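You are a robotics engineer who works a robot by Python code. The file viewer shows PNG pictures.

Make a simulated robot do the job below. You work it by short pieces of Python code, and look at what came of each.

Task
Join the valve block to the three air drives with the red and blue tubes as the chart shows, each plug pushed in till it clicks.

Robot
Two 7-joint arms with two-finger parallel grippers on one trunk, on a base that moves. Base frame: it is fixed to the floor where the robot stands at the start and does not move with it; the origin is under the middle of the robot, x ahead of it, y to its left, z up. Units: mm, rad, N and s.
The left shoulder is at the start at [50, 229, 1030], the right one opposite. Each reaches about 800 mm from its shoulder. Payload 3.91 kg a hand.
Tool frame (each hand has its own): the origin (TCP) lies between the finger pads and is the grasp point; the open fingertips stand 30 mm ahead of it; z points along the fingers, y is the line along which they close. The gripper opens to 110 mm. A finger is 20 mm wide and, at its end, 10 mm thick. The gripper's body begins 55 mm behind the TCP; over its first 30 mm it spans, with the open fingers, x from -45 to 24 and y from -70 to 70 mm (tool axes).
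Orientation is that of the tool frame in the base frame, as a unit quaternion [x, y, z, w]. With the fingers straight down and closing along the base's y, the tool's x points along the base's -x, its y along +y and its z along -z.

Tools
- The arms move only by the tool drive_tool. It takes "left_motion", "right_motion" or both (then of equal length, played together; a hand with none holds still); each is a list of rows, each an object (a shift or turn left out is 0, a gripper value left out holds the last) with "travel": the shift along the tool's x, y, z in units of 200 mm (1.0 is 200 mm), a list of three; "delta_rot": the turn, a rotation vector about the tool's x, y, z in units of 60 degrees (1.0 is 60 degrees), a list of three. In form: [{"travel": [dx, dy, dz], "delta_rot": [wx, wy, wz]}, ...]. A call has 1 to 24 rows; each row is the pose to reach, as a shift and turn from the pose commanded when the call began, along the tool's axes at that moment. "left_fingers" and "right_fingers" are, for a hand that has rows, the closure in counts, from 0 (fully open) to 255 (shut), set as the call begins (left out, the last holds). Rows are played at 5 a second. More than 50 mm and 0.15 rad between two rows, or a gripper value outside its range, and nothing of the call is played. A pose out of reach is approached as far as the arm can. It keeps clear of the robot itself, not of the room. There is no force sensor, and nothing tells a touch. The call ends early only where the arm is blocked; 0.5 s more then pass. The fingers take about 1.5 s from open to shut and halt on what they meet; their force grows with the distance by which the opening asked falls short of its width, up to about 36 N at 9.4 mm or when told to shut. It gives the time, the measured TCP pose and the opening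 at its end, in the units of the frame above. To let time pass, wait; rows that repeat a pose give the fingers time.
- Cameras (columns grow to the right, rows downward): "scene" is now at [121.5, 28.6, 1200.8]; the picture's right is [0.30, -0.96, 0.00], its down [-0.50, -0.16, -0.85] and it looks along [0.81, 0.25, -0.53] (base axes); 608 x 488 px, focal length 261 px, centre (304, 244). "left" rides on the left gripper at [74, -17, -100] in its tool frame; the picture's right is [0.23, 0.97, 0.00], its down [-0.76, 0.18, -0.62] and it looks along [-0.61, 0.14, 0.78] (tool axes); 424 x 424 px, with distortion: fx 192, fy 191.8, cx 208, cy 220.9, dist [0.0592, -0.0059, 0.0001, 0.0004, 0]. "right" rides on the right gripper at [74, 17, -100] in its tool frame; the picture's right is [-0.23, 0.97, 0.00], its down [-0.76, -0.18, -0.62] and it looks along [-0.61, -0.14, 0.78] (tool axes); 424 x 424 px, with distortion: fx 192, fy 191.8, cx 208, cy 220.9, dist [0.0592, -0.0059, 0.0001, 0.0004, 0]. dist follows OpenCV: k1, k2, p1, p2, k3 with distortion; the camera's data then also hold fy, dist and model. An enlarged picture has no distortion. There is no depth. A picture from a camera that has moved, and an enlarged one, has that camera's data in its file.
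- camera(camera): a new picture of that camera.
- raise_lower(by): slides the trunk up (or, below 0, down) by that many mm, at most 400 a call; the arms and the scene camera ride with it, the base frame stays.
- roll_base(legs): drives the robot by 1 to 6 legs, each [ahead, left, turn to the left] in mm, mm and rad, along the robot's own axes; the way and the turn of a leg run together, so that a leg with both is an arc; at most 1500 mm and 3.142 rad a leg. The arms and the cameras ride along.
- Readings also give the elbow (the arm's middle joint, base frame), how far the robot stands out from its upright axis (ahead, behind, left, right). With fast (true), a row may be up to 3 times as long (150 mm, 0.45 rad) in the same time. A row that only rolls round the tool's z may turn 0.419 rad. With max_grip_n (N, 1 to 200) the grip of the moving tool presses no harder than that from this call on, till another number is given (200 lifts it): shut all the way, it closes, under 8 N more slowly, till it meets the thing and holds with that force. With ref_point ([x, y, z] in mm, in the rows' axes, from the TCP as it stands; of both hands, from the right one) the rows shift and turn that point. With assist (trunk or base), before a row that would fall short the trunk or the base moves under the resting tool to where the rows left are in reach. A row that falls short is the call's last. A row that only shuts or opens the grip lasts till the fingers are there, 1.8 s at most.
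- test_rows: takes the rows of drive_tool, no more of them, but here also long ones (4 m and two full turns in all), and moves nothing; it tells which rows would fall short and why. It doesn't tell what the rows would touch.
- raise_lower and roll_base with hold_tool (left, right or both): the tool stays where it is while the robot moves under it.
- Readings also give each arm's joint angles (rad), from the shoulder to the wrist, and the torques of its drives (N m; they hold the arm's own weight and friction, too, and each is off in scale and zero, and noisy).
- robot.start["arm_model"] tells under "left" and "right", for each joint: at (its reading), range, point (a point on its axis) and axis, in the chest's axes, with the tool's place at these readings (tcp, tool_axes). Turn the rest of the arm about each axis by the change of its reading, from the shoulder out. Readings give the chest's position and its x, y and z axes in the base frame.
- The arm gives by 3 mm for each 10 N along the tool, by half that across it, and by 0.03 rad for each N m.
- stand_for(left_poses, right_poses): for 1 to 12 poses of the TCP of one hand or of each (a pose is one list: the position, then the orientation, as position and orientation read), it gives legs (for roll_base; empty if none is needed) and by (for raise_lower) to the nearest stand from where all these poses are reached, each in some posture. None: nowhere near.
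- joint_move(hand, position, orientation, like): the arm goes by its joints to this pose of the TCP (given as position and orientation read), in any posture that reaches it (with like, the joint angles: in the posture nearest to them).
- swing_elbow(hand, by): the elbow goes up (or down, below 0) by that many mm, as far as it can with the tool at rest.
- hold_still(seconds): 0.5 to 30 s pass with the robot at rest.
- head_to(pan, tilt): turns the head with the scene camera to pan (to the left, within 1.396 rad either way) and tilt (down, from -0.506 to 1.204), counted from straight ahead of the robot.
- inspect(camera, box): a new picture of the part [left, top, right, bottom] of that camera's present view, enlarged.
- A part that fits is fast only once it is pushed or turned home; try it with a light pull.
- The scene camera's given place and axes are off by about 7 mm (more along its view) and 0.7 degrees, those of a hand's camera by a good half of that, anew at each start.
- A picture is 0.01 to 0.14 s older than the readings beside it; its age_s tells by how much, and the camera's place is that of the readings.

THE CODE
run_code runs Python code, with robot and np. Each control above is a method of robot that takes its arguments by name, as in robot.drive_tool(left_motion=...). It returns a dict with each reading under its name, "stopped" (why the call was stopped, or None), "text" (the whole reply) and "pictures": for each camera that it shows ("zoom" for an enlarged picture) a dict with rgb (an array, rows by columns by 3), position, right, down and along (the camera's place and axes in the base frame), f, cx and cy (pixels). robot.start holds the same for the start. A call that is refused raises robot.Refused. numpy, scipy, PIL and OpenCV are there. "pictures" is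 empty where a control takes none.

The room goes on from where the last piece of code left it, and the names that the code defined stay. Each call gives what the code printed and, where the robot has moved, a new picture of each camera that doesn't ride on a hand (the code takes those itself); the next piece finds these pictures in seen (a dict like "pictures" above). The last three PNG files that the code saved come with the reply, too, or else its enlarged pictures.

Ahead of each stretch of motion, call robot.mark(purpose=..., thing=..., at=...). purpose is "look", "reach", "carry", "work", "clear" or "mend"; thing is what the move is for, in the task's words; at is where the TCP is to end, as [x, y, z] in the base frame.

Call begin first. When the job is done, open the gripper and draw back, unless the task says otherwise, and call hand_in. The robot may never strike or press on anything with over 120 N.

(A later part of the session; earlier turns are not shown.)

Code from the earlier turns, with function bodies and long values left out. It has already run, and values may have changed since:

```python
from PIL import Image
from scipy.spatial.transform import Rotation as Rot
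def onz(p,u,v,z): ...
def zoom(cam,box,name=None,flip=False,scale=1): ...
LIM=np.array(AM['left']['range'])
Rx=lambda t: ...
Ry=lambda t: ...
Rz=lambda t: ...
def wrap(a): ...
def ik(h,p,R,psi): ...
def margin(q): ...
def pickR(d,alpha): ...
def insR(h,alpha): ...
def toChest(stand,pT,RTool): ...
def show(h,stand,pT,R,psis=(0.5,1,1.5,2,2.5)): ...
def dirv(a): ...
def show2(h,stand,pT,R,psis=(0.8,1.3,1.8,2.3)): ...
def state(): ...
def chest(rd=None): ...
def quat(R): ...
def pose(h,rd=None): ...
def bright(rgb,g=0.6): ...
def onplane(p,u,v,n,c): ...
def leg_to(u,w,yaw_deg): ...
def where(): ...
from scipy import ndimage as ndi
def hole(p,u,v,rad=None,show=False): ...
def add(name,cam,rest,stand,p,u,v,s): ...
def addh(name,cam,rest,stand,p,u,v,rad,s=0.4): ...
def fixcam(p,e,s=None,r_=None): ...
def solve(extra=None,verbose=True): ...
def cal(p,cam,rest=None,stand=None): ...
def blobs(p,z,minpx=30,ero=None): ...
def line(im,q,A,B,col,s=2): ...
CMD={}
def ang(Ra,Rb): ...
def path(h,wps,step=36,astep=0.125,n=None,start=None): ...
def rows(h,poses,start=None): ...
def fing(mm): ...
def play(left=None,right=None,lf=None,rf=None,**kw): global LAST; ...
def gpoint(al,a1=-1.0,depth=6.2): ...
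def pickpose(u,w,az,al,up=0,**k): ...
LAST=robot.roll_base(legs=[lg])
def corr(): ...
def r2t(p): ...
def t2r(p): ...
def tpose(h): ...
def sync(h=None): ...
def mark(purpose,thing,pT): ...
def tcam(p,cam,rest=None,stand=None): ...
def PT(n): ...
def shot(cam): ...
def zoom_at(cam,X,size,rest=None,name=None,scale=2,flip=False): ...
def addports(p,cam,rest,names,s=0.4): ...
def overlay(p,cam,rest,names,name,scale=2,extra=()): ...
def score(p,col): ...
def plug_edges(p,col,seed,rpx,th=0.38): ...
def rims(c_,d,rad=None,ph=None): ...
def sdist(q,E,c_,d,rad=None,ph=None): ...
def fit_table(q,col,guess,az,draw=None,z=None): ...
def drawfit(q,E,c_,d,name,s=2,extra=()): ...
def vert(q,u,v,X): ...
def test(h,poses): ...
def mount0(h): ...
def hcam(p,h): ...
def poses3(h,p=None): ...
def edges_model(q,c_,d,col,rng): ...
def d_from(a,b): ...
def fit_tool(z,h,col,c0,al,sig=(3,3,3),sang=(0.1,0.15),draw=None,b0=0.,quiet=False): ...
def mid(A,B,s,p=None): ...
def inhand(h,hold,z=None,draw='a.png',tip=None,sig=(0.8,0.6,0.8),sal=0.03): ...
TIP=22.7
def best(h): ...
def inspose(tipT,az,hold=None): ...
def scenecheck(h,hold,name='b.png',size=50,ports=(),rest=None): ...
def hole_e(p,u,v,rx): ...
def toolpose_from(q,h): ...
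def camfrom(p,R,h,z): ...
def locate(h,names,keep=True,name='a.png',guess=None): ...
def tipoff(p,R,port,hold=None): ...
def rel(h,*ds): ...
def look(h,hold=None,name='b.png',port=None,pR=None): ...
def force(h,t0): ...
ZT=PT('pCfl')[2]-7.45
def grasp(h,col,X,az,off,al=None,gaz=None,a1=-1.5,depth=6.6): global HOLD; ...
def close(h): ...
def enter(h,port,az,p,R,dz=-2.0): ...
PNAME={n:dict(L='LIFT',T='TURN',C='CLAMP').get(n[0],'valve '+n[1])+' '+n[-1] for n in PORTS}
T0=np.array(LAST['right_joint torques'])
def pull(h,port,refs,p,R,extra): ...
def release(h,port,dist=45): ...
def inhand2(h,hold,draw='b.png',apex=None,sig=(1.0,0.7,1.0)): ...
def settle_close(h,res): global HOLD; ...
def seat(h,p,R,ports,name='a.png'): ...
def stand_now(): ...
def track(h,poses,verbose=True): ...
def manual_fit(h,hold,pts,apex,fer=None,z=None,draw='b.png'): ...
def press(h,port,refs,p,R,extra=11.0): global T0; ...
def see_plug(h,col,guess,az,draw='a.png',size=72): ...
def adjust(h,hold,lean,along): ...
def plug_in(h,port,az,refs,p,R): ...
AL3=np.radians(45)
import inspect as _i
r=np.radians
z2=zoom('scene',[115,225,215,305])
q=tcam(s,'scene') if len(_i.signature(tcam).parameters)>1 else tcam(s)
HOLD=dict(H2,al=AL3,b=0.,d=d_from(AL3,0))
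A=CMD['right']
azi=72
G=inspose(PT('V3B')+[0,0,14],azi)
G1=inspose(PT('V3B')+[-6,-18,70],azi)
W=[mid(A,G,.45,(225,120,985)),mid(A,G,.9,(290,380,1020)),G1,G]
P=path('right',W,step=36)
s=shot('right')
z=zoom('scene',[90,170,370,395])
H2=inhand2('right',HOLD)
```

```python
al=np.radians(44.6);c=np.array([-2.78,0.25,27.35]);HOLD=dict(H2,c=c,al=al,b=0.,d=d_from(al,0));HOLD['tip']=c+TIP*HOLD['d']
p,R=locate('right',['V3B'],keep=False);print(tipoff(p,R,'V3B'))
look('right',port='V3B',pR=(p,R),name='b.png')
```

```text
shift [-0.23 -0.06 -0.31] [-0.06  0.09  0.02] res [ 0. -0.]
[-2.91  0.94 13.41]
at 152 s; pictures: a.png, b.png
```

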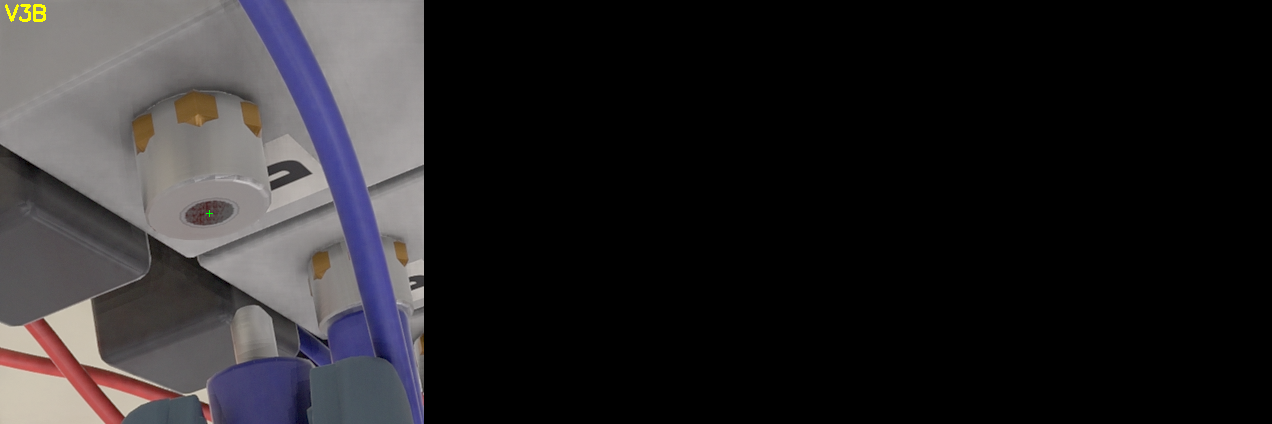

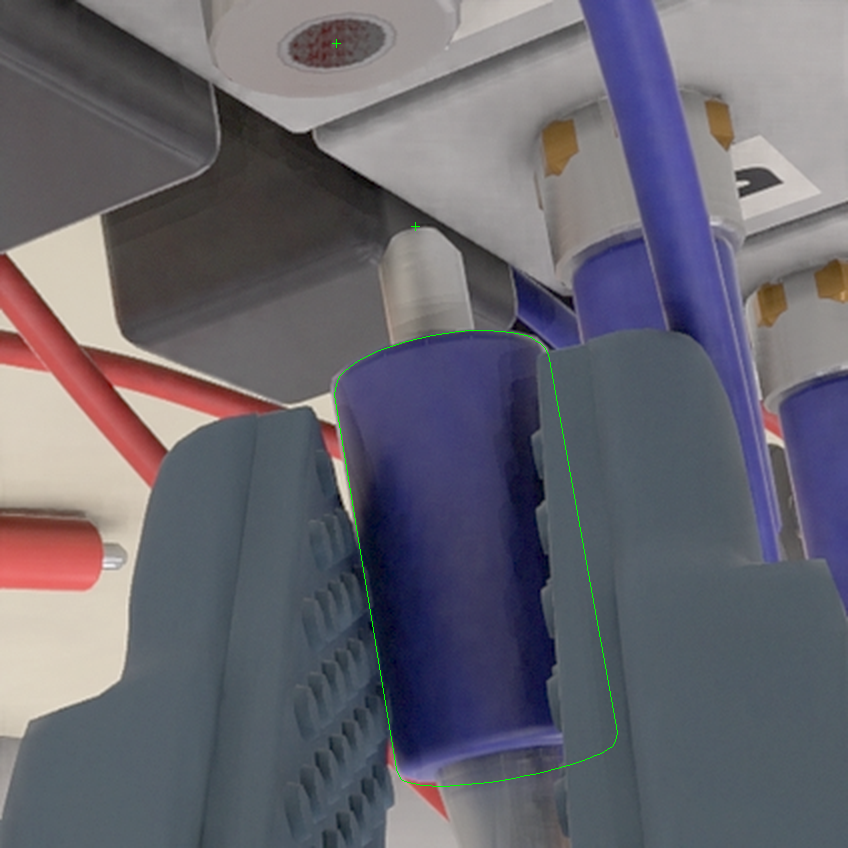

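```python
SH=p-best('right')[0]
def now(h,port):
    p_,R_=best(h);p_=p_+SH;return p_,R_,tipoff(p_,R_,port)
ep=p-CMD['right'][0];eR=R@CMD['right'][1].T
mark('work','plug of the blue tube into '+PNAME['V3B'],inspose(PT('V3B')-[0,0,10],azi)[0])
out=[]
for k in(8,3,1.5):
    a,b=inspose(PT('V3B')+[0,0,k],azi);out.append((a-ep*0.8,eR.T@b))
play(right=out)
p,R,o=now('right','V3B');print(o);look('right',port='V3B',pR=(p,R),name='b.png')
```

```text
right at [340.05 577.35 920.  ] err [-1.03 -0.53 -0.81] 0.005 w 12.6 q [ 1.48  0.96 -1.59  2.    1.41 -0.74  0.11] elbow [ 212.  164. 1076.] chest z 1093.0 t 152.5
[ 1.04 -0.32  1.67]
at 153 s; pictures: scene, b.png
```

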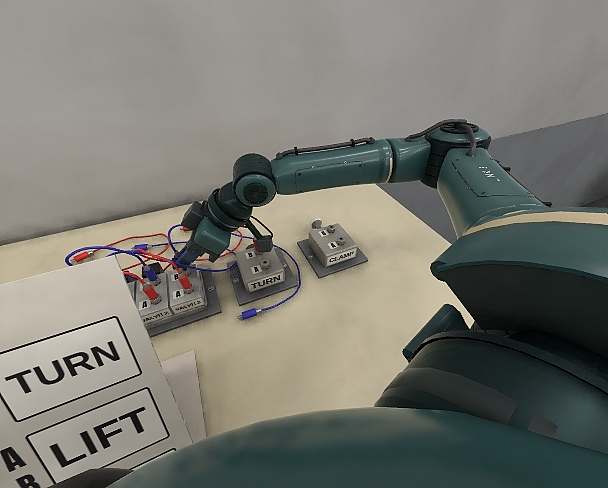

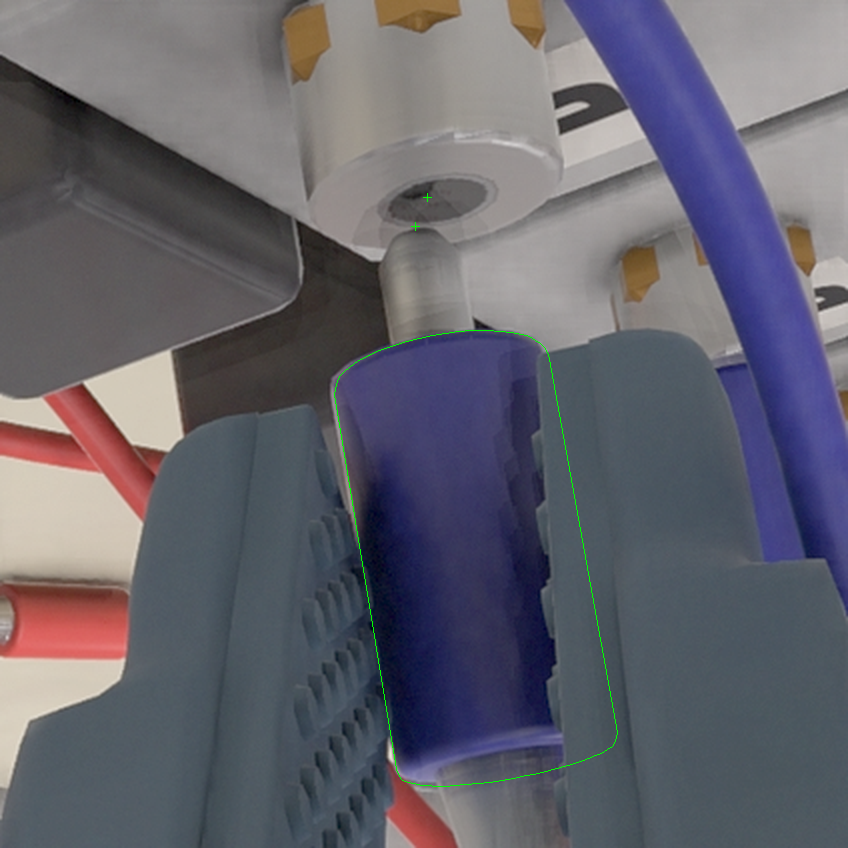

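```python
p,R=locate('right',['V3B'],keep=False,name=None);o=tipoff(p,R,'V3B');print(o);SH=p-best('right')[0]
if np.hypot(o[0],o[1])<3:
    play(right=rel('right',[-o[0],-o[1],-0.5],[-o[0],-o[1],-o[2]-2.5]))
    p,R,o=now('right','V3B');print(o);look('right',port='V3B',pR=(p,R),name='b.png')
```

```text
shift [ 0.14 -0.33 -0.58] [-0.16 -0.02 -0.03] res [-0.1 -0.1]
[ 1.41 -0.59  1.4 ]
right at [338.41 577.95 918.5 ] err [-1.26 -0.53  1.59] 0.005 w 12.6 q [ 1.49  0.96 -1.6   2.    1.4  -0.73  0.13] elbow [ 212.  164. 1076.] chest z 1092.8 t 153.4
[-0.19 -0.29 -1.62]
at 153 s; pictures: scene, b.png
```

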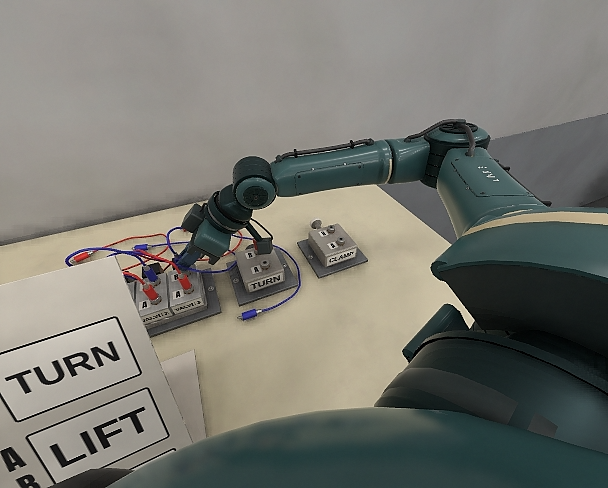

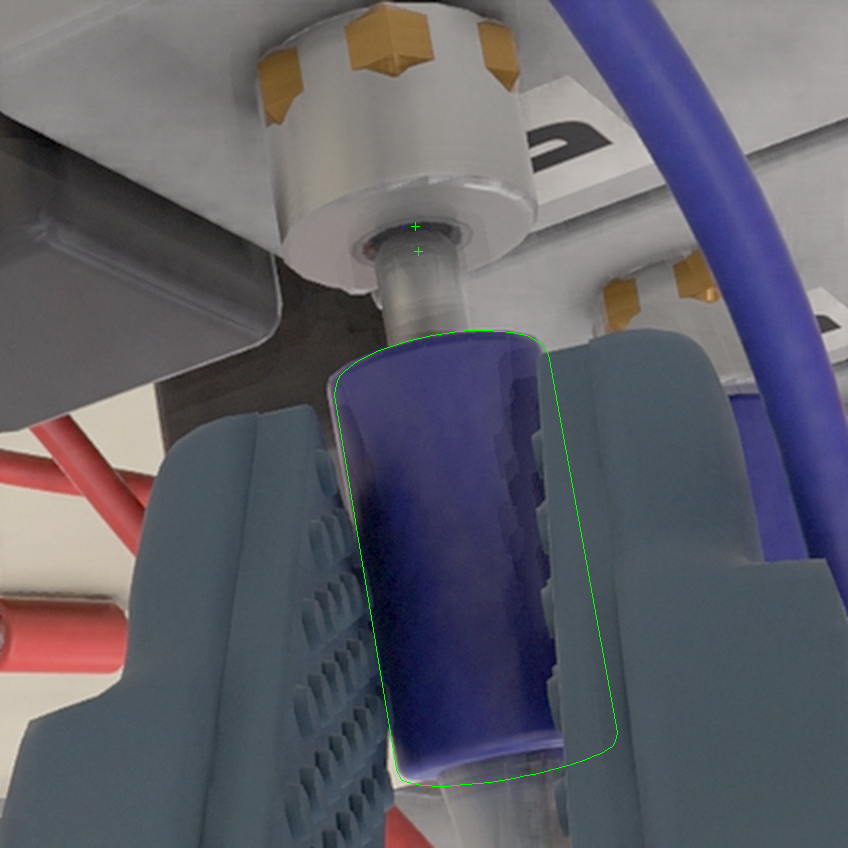

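```python
def press2(h,port,extra=11.0,corr=(0,0)):
    global T0
    T0=np.array(LAST[h+'_joint torques']);p,R,o=now(h,port);D=10.1+o[2]+extra
    play(**{h:rel(h,*[[-o[0]*.8+corr[0],-o[1]*.8+corr[1],-D*k] for k in (.2,.47,.75,1)])});F=force(h,T0)
    p,R,o=now(h,port);print('pressed',o,'F',F);look(h,port=port,pR=(p,R),name='a.png');return o
def pull2(h,port,extra=11.0):
    mark('work','light pull on the plug in '+PNAME[port],CMD[h][0]+[0,0,extra+4])
    play(**{h:rel(h,[0,0,extra*.7],[0,0,extra+4.5])});F=force(h,T0)
    p,R,o=now(h,port);print('pulled',o,'F',F);look(h,port=port,pR=(p,R),name='b.png');return o
o=press2('right','V3B')
```

```text
right at [337.92 578.01 909.1 ] err [-1.91 -0.71 11.66] 0.025 w 12.6 q [ 1.46  0.97 -1.61  2.    1.37 -0.69  0.12] elbow [ 213.  165. 1068.] chest z 1091.1 t 154.4
pressed [  0.06  -1.05 -10.54] F [-4.15 -4.22 16.27]
at 154 s; pictures: scene, a.png
```

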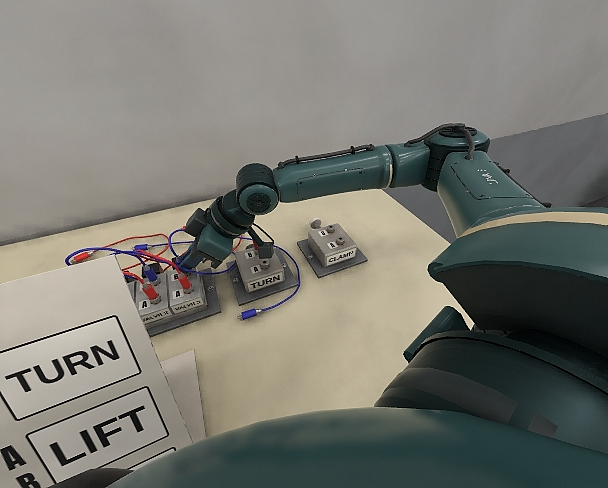

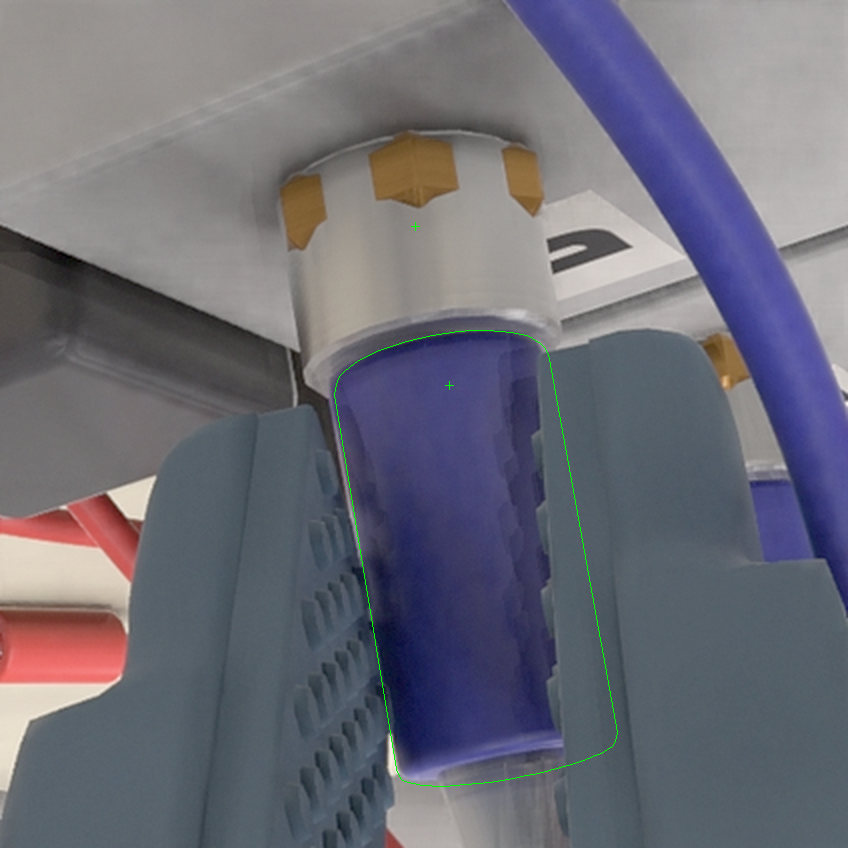

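```python
o=pull2('right','V3B')
```

```text
right at [339.25 577.34 909.9 ] err [-0.58 -1.37 -3.04] 0.012 w 12.6 q [ 1.47  0.95 -1.6   2.    1.39 -0.73  0.12] elbow [ 210.  169. 1072.] chest z 1092.8 t 155.3
pulled [-0.41 -1.12 -9.49] F [-3.64 -0.97 -7.53]
at 155 s; pictures: scene, b.png
```

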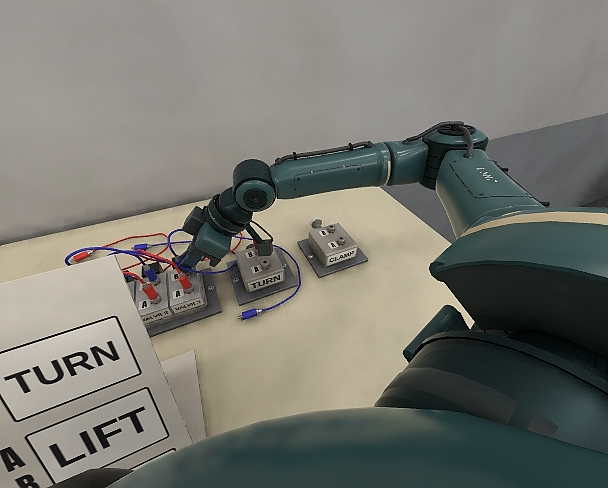

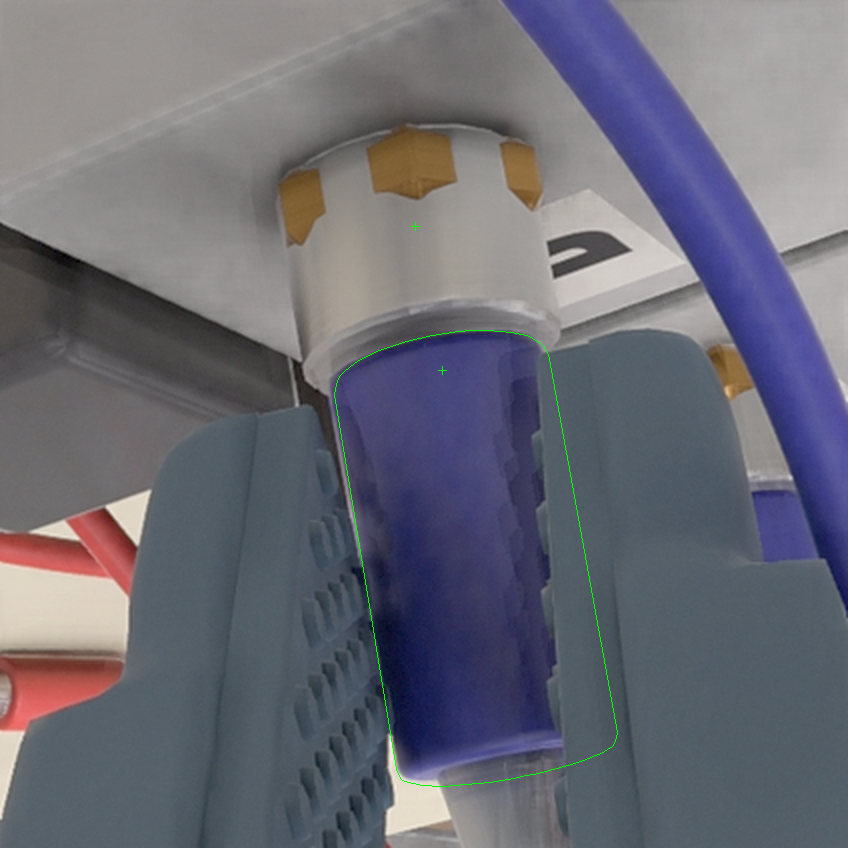

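```python
print(LIM)
z=zoom('scene',[222,292,282,340]);Image.fromarray(bright(z['rgb'])).save('a.png')
q=tcam(z,'scene');m=(z['rgb'][...,2].astype(int)-z['rgb'][...,0]>40)
m2=ndi.binary_opening(m,np.ones((23,23)));yy,xx=np.nonzero(m2);P_=np.array([onz(q,x+.5,y+.5,ZT+7) for x,y in zip(xx[::20],yy[::20])]);c_=P_.mean(0);ev=np.linalg.eigh(np.cov(P_[:,:2].T))[1][:,1];print(c_,np.degrees(np.arctan2(ev[1],ev[0]))%180)
st=stand_now()
for g in(70,80,90):
    print(g);show2('right',st,*pickpose(c_[0],c_[1],g,AL3))
for g in(30,60,80):
    print('CB',g);show2('right',st,*inspose(PT('CB'),g))
```

```text
[[-1.15  2.97]
 [-0.4   2.57]
 [-2.57  2.57]
 [ 0.03  2.51]
 [-2.86  2.86]
 [-2.01  2.01]
 [-3.    3.  ]]
[235.57 509.66 827.75] 86.70541845726076
70
  psi 0.8 [-0.09  0.73 -0.03  2.46] [ 1.06 -1.33  2.92] | [-2.08  1.33 -0.22] elbow [ 16. 142. 861.]
  psi 1.3 [ 0.07  1.19 -0.35  2.46] [ 1.1  -0.91 -3.12] | [-2.04  0.91  0.02] elbow [ 65.  76. 973.]
  psi 1.8 [ 1.86  1.37 -2.3   2.46] [ 0.96 -0.5  -2.74] | [-2.19  0.5   0.4 ] elbow [ 117.   76. 1102.]
80
  psi 0.8 [-0.03  0.74 -0.02  2.37] [ 1.24 -1.38  2.71] | [-1.9   1.38 -0.43] elbow [ 30. 145. 863.]
  psi 1.3 [ 0.12  1.19 -0.36  2.37] [ 1.36 -0.93  2.85] | [-1.79  0.93 -0.29] elbow [ 71.  78. 974.]
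  psi 1.8 [ 1.86  1.37 -2.26  2.37] [ 1.43 -0.47  2.98] | [-1.71  0.47 -0.16] elbow [ 118.   76. 1102.]
90
  psi 0.8 [ 0.06  0.75 -0.05  2.27] [ 1.38 -1.45  2.53] | [-1.76  1.45 -0.61] elbow [ 49. 149. 867.]
  psi 1.3 [ 0.25  1.18 -0.44  2.27] [ 1.56 -0.99  2.58] | [-1.58  0.99 -0.56] elbow [ 85.  84. 976.]
  psi 1.8 [ 1.81  1.34 -2.19  2.27] [ 1.83 -0.53  2.5 ] | [-1.32  0.53 -0.64] elbow [ 126.   81. 1102.]
CB 30
  psi 0.8 [-0.33  0.8   0.75  2.32] [ 1.18 -1.46 -0.04] | [-1.97  1.46  3.11] elbow [-26. 103. 893.]
  psi 1.3 [-0.93  1.1   1.04  2.32] [ 1.31 -1.02  0.12] | [-1.83  1.02 -3.02] elbow [ -53.   42. 1009.]
CB 60
  psi 0.8 [-0.21  0.9   0.71  1.98] [ 1.58 -1.57 -0.65] | [-1.56  1.57  2.49] elbow [  8.  94. 912.]
  psi 1.3 [-0.82  1.19  0.97  1.98] [ 1.86 -1.15 -0.71] | [-1.28  1.15  2.43] elbow [ -21.   40. 1017.]
CB 80
  psi 0.8 [0.01 0.98 0.52 1.73] [ 1.73 -1.75 -0.98] | [-1.41  1.75  2.16] elbow [ 52.  95. 929.]
  psi 1.3 [-0.48  1.31  0.64  1.73] [ 2.05 -1.38 -1.1 ] | [-1.09  1.38  2.04] elbow [  27.   46. 1023.]
  psi 2.3 [3.09 1.08 2.63 1.73] [ 3.01 -0.92 -1.78] | [-0.13  0.92  1.36] elbow [  61.   82. 1228.]
at 155 s; pictures: a.png
```

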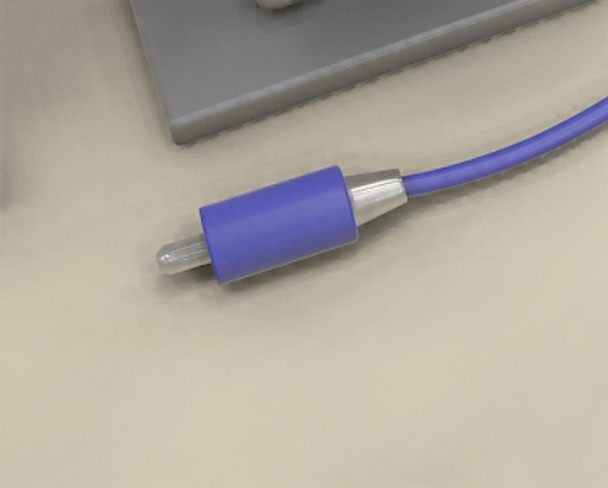

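```python
import io,contextlib
def rollmid(A,B,s,p,sign):
    """attitude between A and B, rolling about tool z in the given sense"""
    za,zb=A[1][:,2],B[1][:,2];v=np.cross(za,zb);an=np.arctan2(np.linalg.norm(v),za@zb);v=v/max(np.linalg.norm(v),1e-9)
    Sw=Rot.from_rotvec(v*an).as_matrix();M=(Sw@A[1]).T@B[1];ro=np.arctan2(M[1,0],M[0,0])
    if ro*sign<0: ro+=sign*2*np.pi
    return np.array(p,float),Rot.from_rotvec(v*an*s).as_matrix()@A[1]@Rz(ro*s)
A=CMD['right'];back=-A[1][:,2];A1=(A[0]-[0,0,2]+back*45,A[1])
G=pickpose(235.6,509.7,82,r(47),up=45)
for sg in(1,-1):
    W=[rollmid(A1,G,.1,A1[0]+[-25,-25,35],sg),rollmid(A1,G,.45,(262,495,985),sg),rollmid(A1,G,.85,(240,490,950),sg),G]
    P=path('right',W,start=A1,astep=0.14);print(sg,len(P),[ (x[0]+x[1]@[74,17,-100]).round() for x in P[::5]])
    o=track('right',P[::3]+P[-1:]+[pickpose(235.6,509.7,82,r(47))])
```

```text
1 23 [array([265., 433., 974.]), array([ 194.,  429., 1027.]), array([ 173.,  453., 1065.]), array([ 194.,  475., 1082.]), array([ 235.,  479., 1050.])]
[324. 542. 953.] [ 1.61  1.1  -1.63  2.11  1.53 -0.77  0.14] psi 1.6 
[295. 516. 980.] [ 1.75  1.22 -1.69  2.22  1.64 -0.81  0.52] psi 1.6 
[277. 503. 984.] [ 1.82  1.28 -1.73  2.28  1.68 -0.82  0.91] psi 1.6 
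[263. 495. 985.] [ 1.87  1.32 -1.77  2.32  1.72 -0.82  1.3 ] psi 1.6 
[254. 493. 981.] [ 1.87  1.34 -1.79  2.35  1.72 -0.83  1.71] psi 1.6 
[247. 491. 970.] [ 1.81  1.36 -1.77  2.36  1.71 -0.82  2.11] psi 1.6 
[240. 490. 951.] [ 1.68  1.37 -1.7   2.38  1.66 -0.79  2.5 ] psi 1.6 
[235. 494. 905.] [ 1.75  1.33 -1.96  2.37  1.54 -0.64  2.93] psi 1.7 
[234. 496. 895.] [ 1.67  1.33 -1.92  2.36  1.5  -0.63  3.01] psi 1.7 LIMIT
[234. 496. 850.] [ 1.68  1.27 -2.11  2.32  1.36 -0.48  3.05] psi 1.8 LIMIT
-1 25 [array([275., 429., 971.]), array([ 288.,  385., 1007.]), array([ 309.,  390., 1036.]), array([ 311.,  421., 1060.]), array([ 283.,  457., 1063.])]
[324. 543. 952.] [ 1.61  1.1  -1.63  2.11  1.53 -0.76 -0.  ] psi 1.6 
[297. 518. 980.] [ 1.74  1.21 -1.68  2.21  1.64 -0.8  -0.44] psi 1.6 
[280. 505. 983.] [ 1.8   1.28 -1.73  2.27  1.68 -0.81 -0.87] psi 1.6 
[266. 497. 985.] [ 1.85  1.32 -1.77  2.31  1.71 -0.82 -1.29] psi 1.6 
[257. 494. 984.] [ 1.88  1.34 -1.79  2.34  1.73 -0.82 -1.71] psi 1.6 
[250. 491. 976.] [ 1.84  1.36 -1.78  2.36  1.72 -0.81 -2.14] psi 1.6 
[244. 490. 961.] [ 1.75  1.37 -1.74  2.37  1.69 -0.8  -2.55] psi 1.6 
[238. 491. 939.] [ 1.58  1.37 -1.65  2.38  1.62 -0.78 -2.96] psi 1.6 
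[234. 496. 895.] [ 1.67  1.33 -1.92  2.36  1.5  -0.63 -3.28] psi 1.7 LIMIT
[234. 496. 895.] [ 1.67  1.33 -1.92  2.36  1.5  -0.63 -3.28] psi 1.7 LIMIT
[234. 496. 850.] [ 1.68  1.27 -2.11  2.32  1.36 -0.48 -3.23] psi 1.8 LIMIT
at 155 s; pictures: none, as the robot has not moved
```

```python
for gaz,al_ in((82,47),(85,48),(88,49)):
    G=pickpose(235.6,509.7,gaz,r(al_),up=45);G0=pickpose(235.6,509.7,gaz,r(al_))
    W=[A1,rollmid(A1,G,.1,A1[0]+[-25,-25,35],1),rollmid(A1,G,.45,(262,495,985),1),rollmid(A1,G,.85,(240,490,950),1),G,G0]
    print(gaz,test('right',W));print(robot.test_rows(right_motion=rows('right',W))['text'][:300])
    print([ (G0[0]+G0[1]@v).round() for v in([-24,54,-55],[-24,-54,-55])])
```

```text
82 True
every row is in reach
[array([279., 434., 874.]), array([172., 449., 874.])]
85 True
every row is in reach
[array([283., 437., 875.]), array([176., 446., 875.])]
88 True
every row is in reach
[array([287., 441., 877.]), array([179., 444., 877.])]
at 155 s; pictures: scene
```

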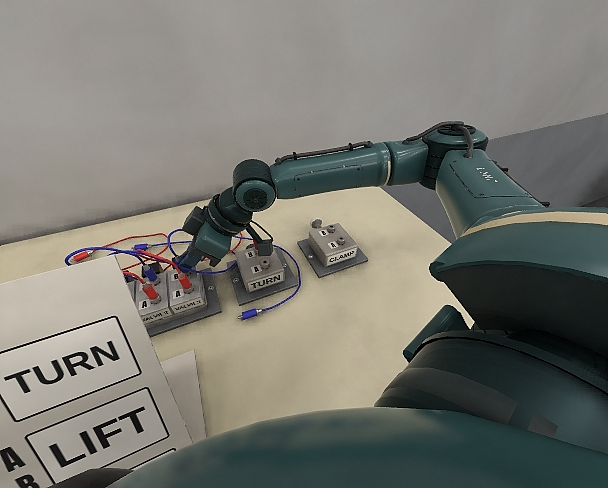

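```python
play(right=release('right','V3B'),rf=30)
A1=CMD['right'];AL4=r(47)
G=pickpose(235.6,509.7,83,AL4,up=45)
W=[rollmid(A1,G,.1,A1[0]+[-28,-22,35],1),rollmid(A1,G,.45,(258,495,988),1),rollmid(A1,G,.85,(238,490,950),1),G]
P=path('right',W,astep=0.135)
mark('reach','free plug of the blue tube from valve 3 B',pickpose(235.6,509.7,83,AL4)[0])
play(right=P)
X,az,off=see_plug('right','blue',(235.6,509.7),90)
z=zoom('scene',[90,170,370,395]);Image.fromarray(bright(z['rgb'])).resize((1216,976),Image.LANCZOS).save('c.png')
s=shot('right');Image.fromarray(bright(s['rgb'])).resize((848,848),Image.LANCZOS).save('b.png')
```

```text
right at [329.79 548.56 944.9 ] err [-0.3  -0.16  1.86] 0.004 w 30.4 q [ 1.52  1.07 -1.57  2.08  1.48 -0.78  0.08] elbow [ 192.  138. 1088.] chest z 1095.4 t 156.7
right at [233.46 494.64 895.2 ] err [-0.42 -1.02 -0.11] 0.003 w 30.4 q [ 1.42  1.33 -1.66  2.35  1.49 -0.68  2.96] elbow [ 129.   86. 1082.] chest z 1097.3 t 162.0
in tool c [-35.63  -0.5   57.08] lean 49.9 side -4.2 tip [-18.3   -2.18  71.65] n 215 med|e| 0.23 bias 0.05
plug at [235.43 508.23 829.31] -> [235.36 508.4  828.2 ] az 87.2 pitch 3.0
at 162 s; pictures: scene, a.png, c.png, b.png
```

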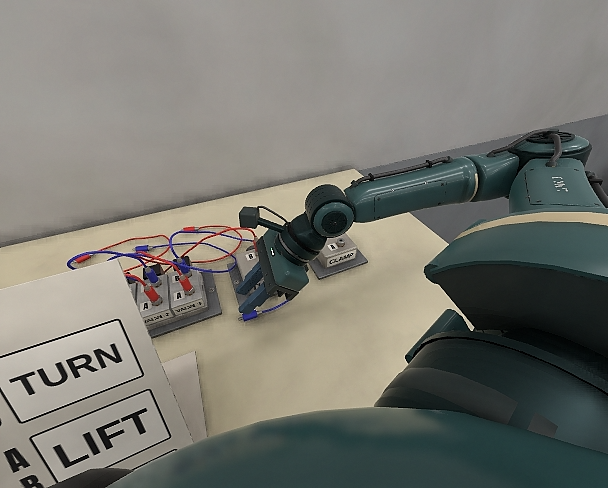

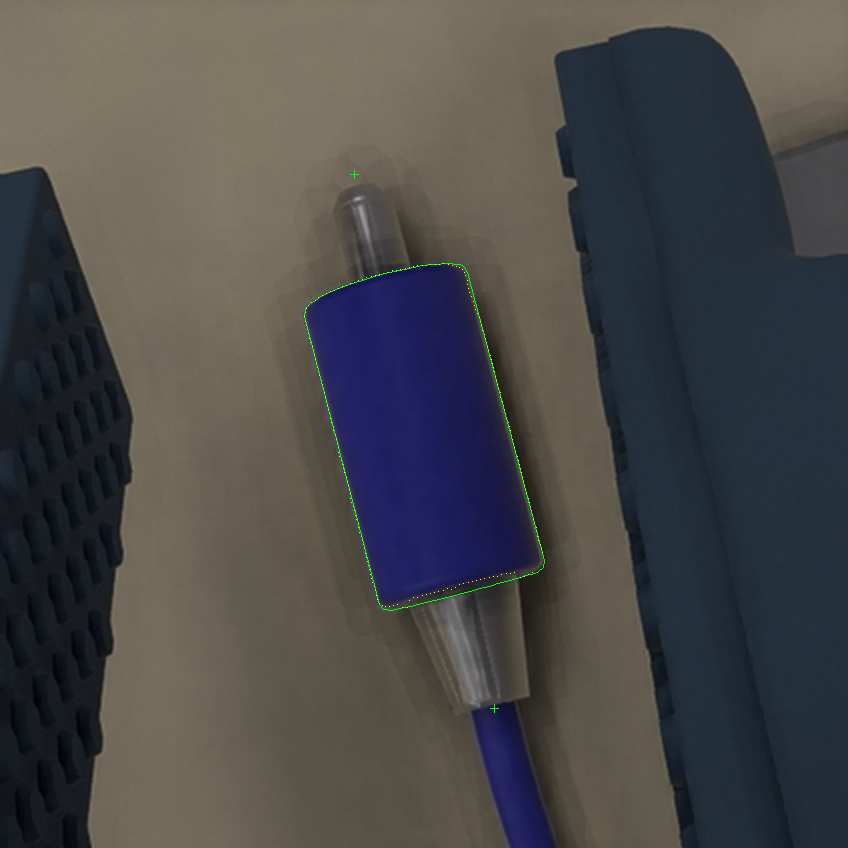

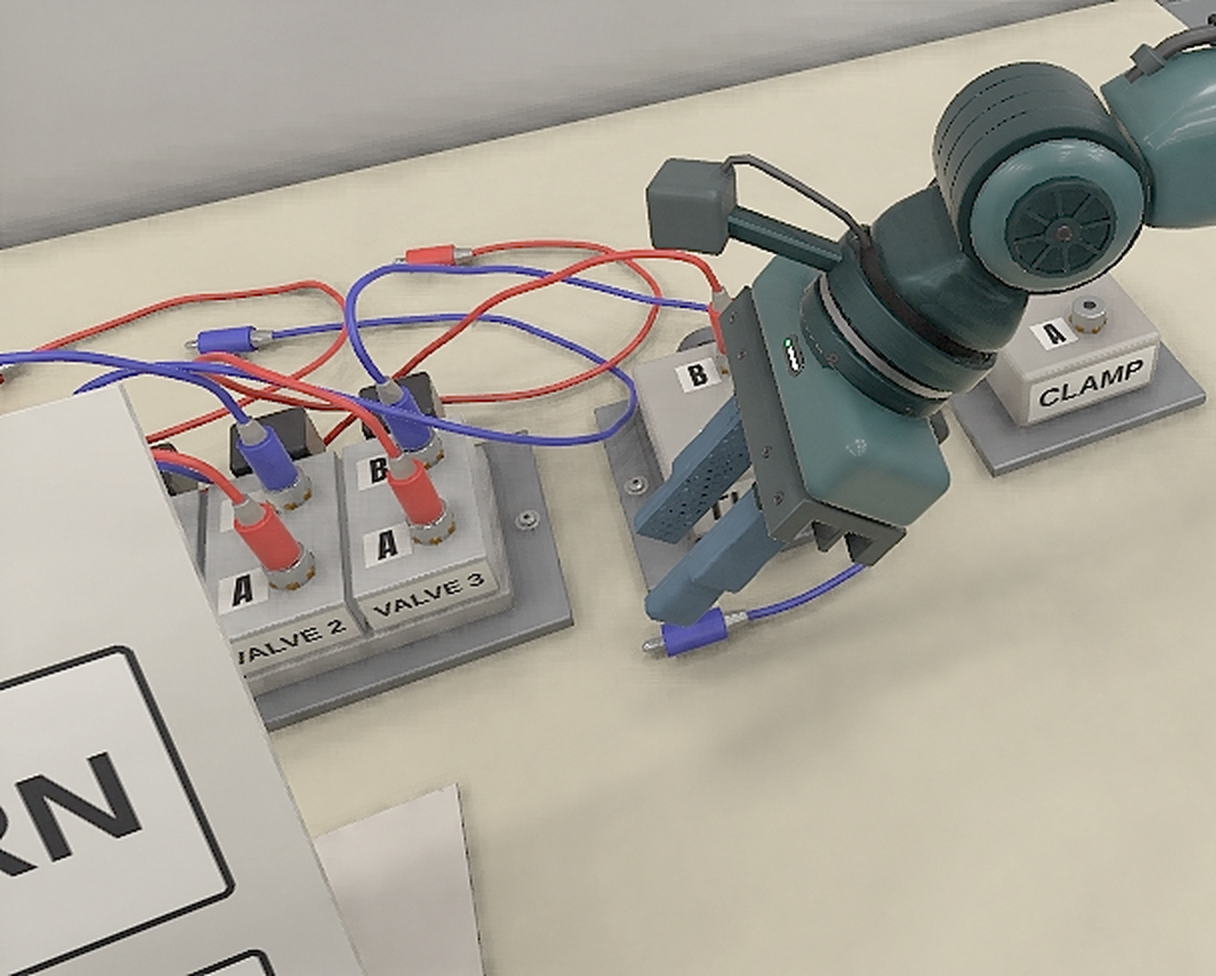

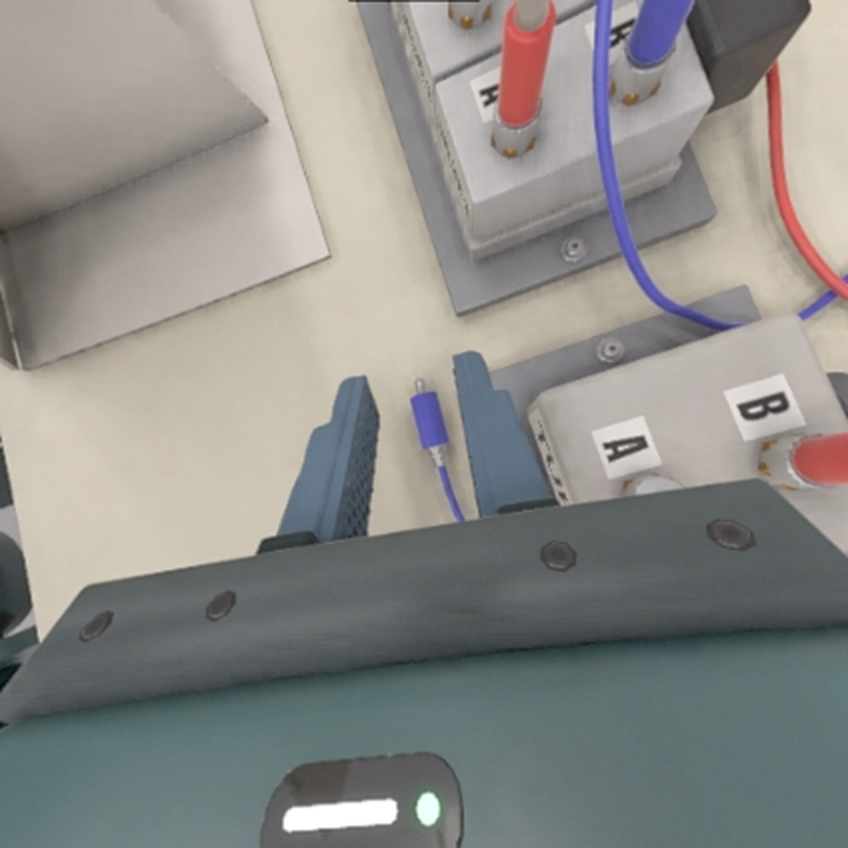

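```python
res=grasp('right','blue',X,az,off,al=AL4,gaz=85,a1=-2.5,depth=6.2)
```

```text
right at [232.   493.41 851.5 ] err [-1.53  0.24  0.75] 0.003 w 30.4 q [ 1.31  1.31 -1.71  2.3   1.43 -0.59  2.88] elbow [ 130.   87. 1071.] chest z 1097.3 t 163.2
in tool c [-3.91  1.8  28.46] lean 46.9 side -2.6 tip [12.66  0.77 43.94] n 137 med|e| 0.14 bias -0.01
depth 5.3 a1 -3.4
at 163 s; pictures: scene, a.png
```

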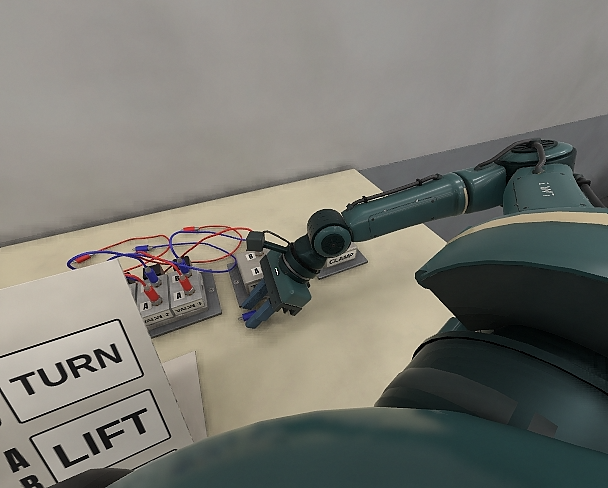

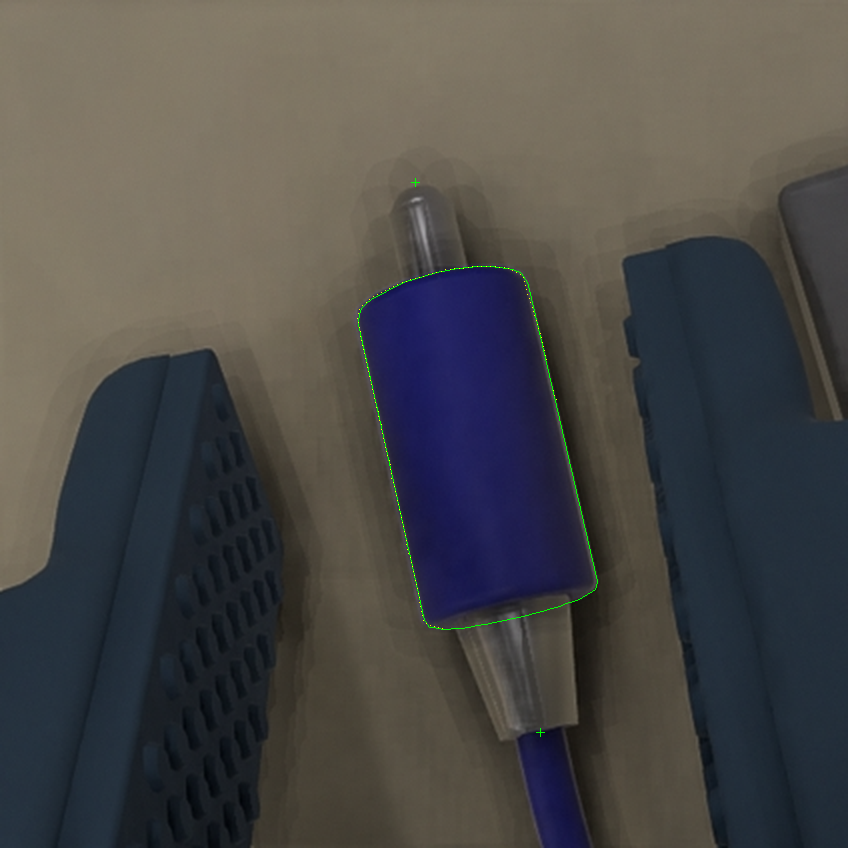

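```python
res=(res[0],gpoint(AL4,-2.5,6.8)+[0,0.2,0])
settle_close('right',res)
H2=inhand('right',HOLD)
HOLD=dict(H2,al=AL4,b=0.,d=d_from(AL4,0))
A=CMD['right'];azi=55
G=inspose(PT('CB')+[0,0,14],azi);G1=inspose(PT('CB')+[-4,-4,60],azi)
W=[(A[0]+[-4,-4,35],A[1]),rollmid(A,G,.15,(232,460,950),-1),rollmid(A,G,.55,(262,350,1000),-1),rollmid(A,G,.92,(320,275,1000),-1),G1,G]
P=path('right',W,astep=0.135);print(len(P),[ (x[0]+x[1]@[74,17,-100]).round() for x in P[::4]]);print(test('right',W));o=track('right',P[::3]+P[-1:])
```

```text
right at [233.22 494.37 849.3 ] err [-1.64  0.6  -0.24] 0.004 w 12.5 q [ 1.31  1.3  -1.71  2.29  1.43 -0.58  2.88] elbow [ 135.   88. 1067.] chest z 1097.3 t 163.9
in hand c [-3.03  0.17 27.73] lean 47.2 side -0.1 tip [13.62  0.12 43.16] n 55 med 0.23 depth 6.4 a1 -3.6
24 [array([248., 477., 991.]), array([ 207.,  445., 1077.]), array([ 176.,  387., 1092.]), array([ 167.,  315., 1074.]), array([ 189.,  250., 1043.]), array([ 231.,  187., 1016.])]
True
[232. 492. 867.] [ 1.45  1.32 -1.81  2.32  1.49 -0.6   2.87] psi 1.7 
[232. 467. 942.] [ 1.6   1.48 -1.66  2.41  1.7  -0.79  2.5 ] psi 1.6 
[236. 430. 973.] [ 2.41  1.63 -2.33  2.42  1.8  -0.94  2.02] psi 1.5 
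[248. 387. 993.] [ 2.54  1.8  -2.29  2.38  1.83 -1.16  1.53] psi 1.3 
[ 263.  349. 1000.] [ 2.5   1.91 -2.18  2.31  1.85 -1.25  1.  ] psi 1.2 
[ 284.  317. 1000.] [ 2.42  1.92 -2.09  2.23  1.85 -1.25  0.51] psi 1.2 
[ 309.  289. 1000.] [ 2.4   1.92 -2.08  2.13  1.84 -1.24  0.02] psi 1.2 
[328. 262. 982.] [ 2.4   1.96 -2.12  2.05  1.82 -1.19 -0.49] psi 1.2 
[333. 266. 932.] [ 2.35  1.98 -2.25  2.04  1.78 -1.04 -0.6 ] psi 1.3
at 164 s; pictures: scene, a.png
```

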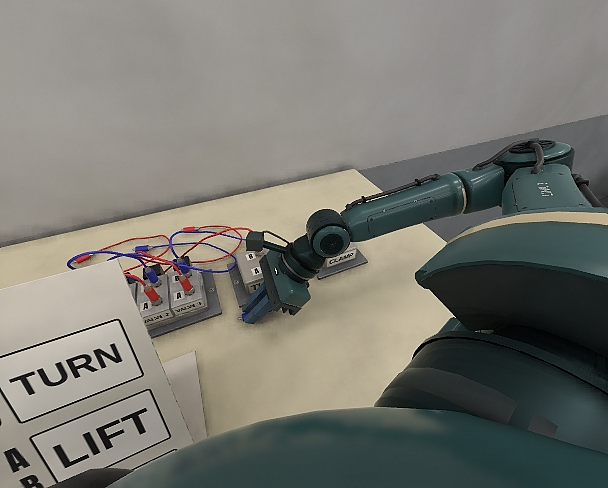

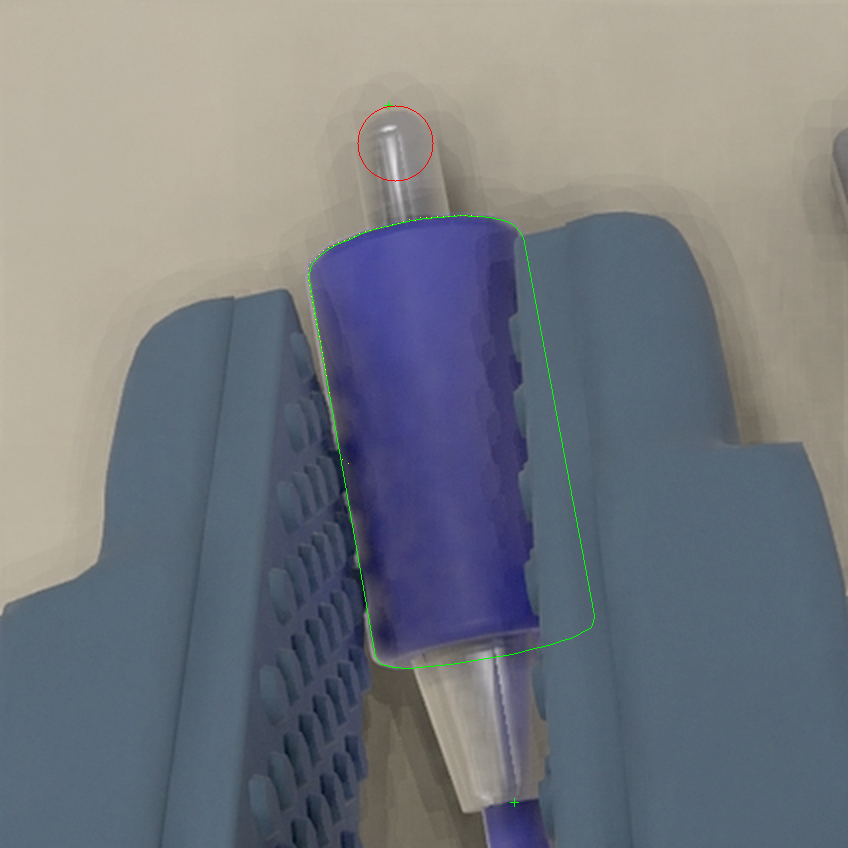

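```python
mark('carry','plug of the blue tube to '+PNAME['CB'],G[0])
play(right=P)
z=zoom('scene',[120,170,400,395]);Image.fromarray(bright(z['rgb'])).resize((1216,976),Image.LANCZOS).save('c.png')
H2=inhand2('right',HOLD)
HOLD0=HOLD;HOLD=H2
p,R=locate('right',['CB','CA','TA']);print(tipoff(p,R,'CB'))
```

```text
right at [330.06 266.76 932.6 ] err [-2.56  0.81  0.48] 0.004 w 13.1 q [ 1.7   1.86 -1.78  2.04  1.98 -0.81 -0.68] elbow [ -24.   33. 1078.] chest z 1094.1 t 169.2
in hand c [-2.72  0.01 28.09] lean 47.7 side -0.7 tip [14.06 -0.26 43.37] n 66 med 0.28 depth 6.3 a1 -4.1
apex [382.24 106.57] contrast 66
in hand c [-2.81  0.09 28.12] lean 44.7 side -0.6 tip [13.17 -0.14 44.24] n 65 med 0.43 depth 6.4 a1 -3.7
shift [ 0.01  0.25 -0.56] [-0.47  0.44  0.12] res [ 0.1 -0.3 -0.   0.3  0.  -0.1]
[-0.61  1.12 12.92]
at 169 s; pictures: scene, c.png, b.png, a.png
```

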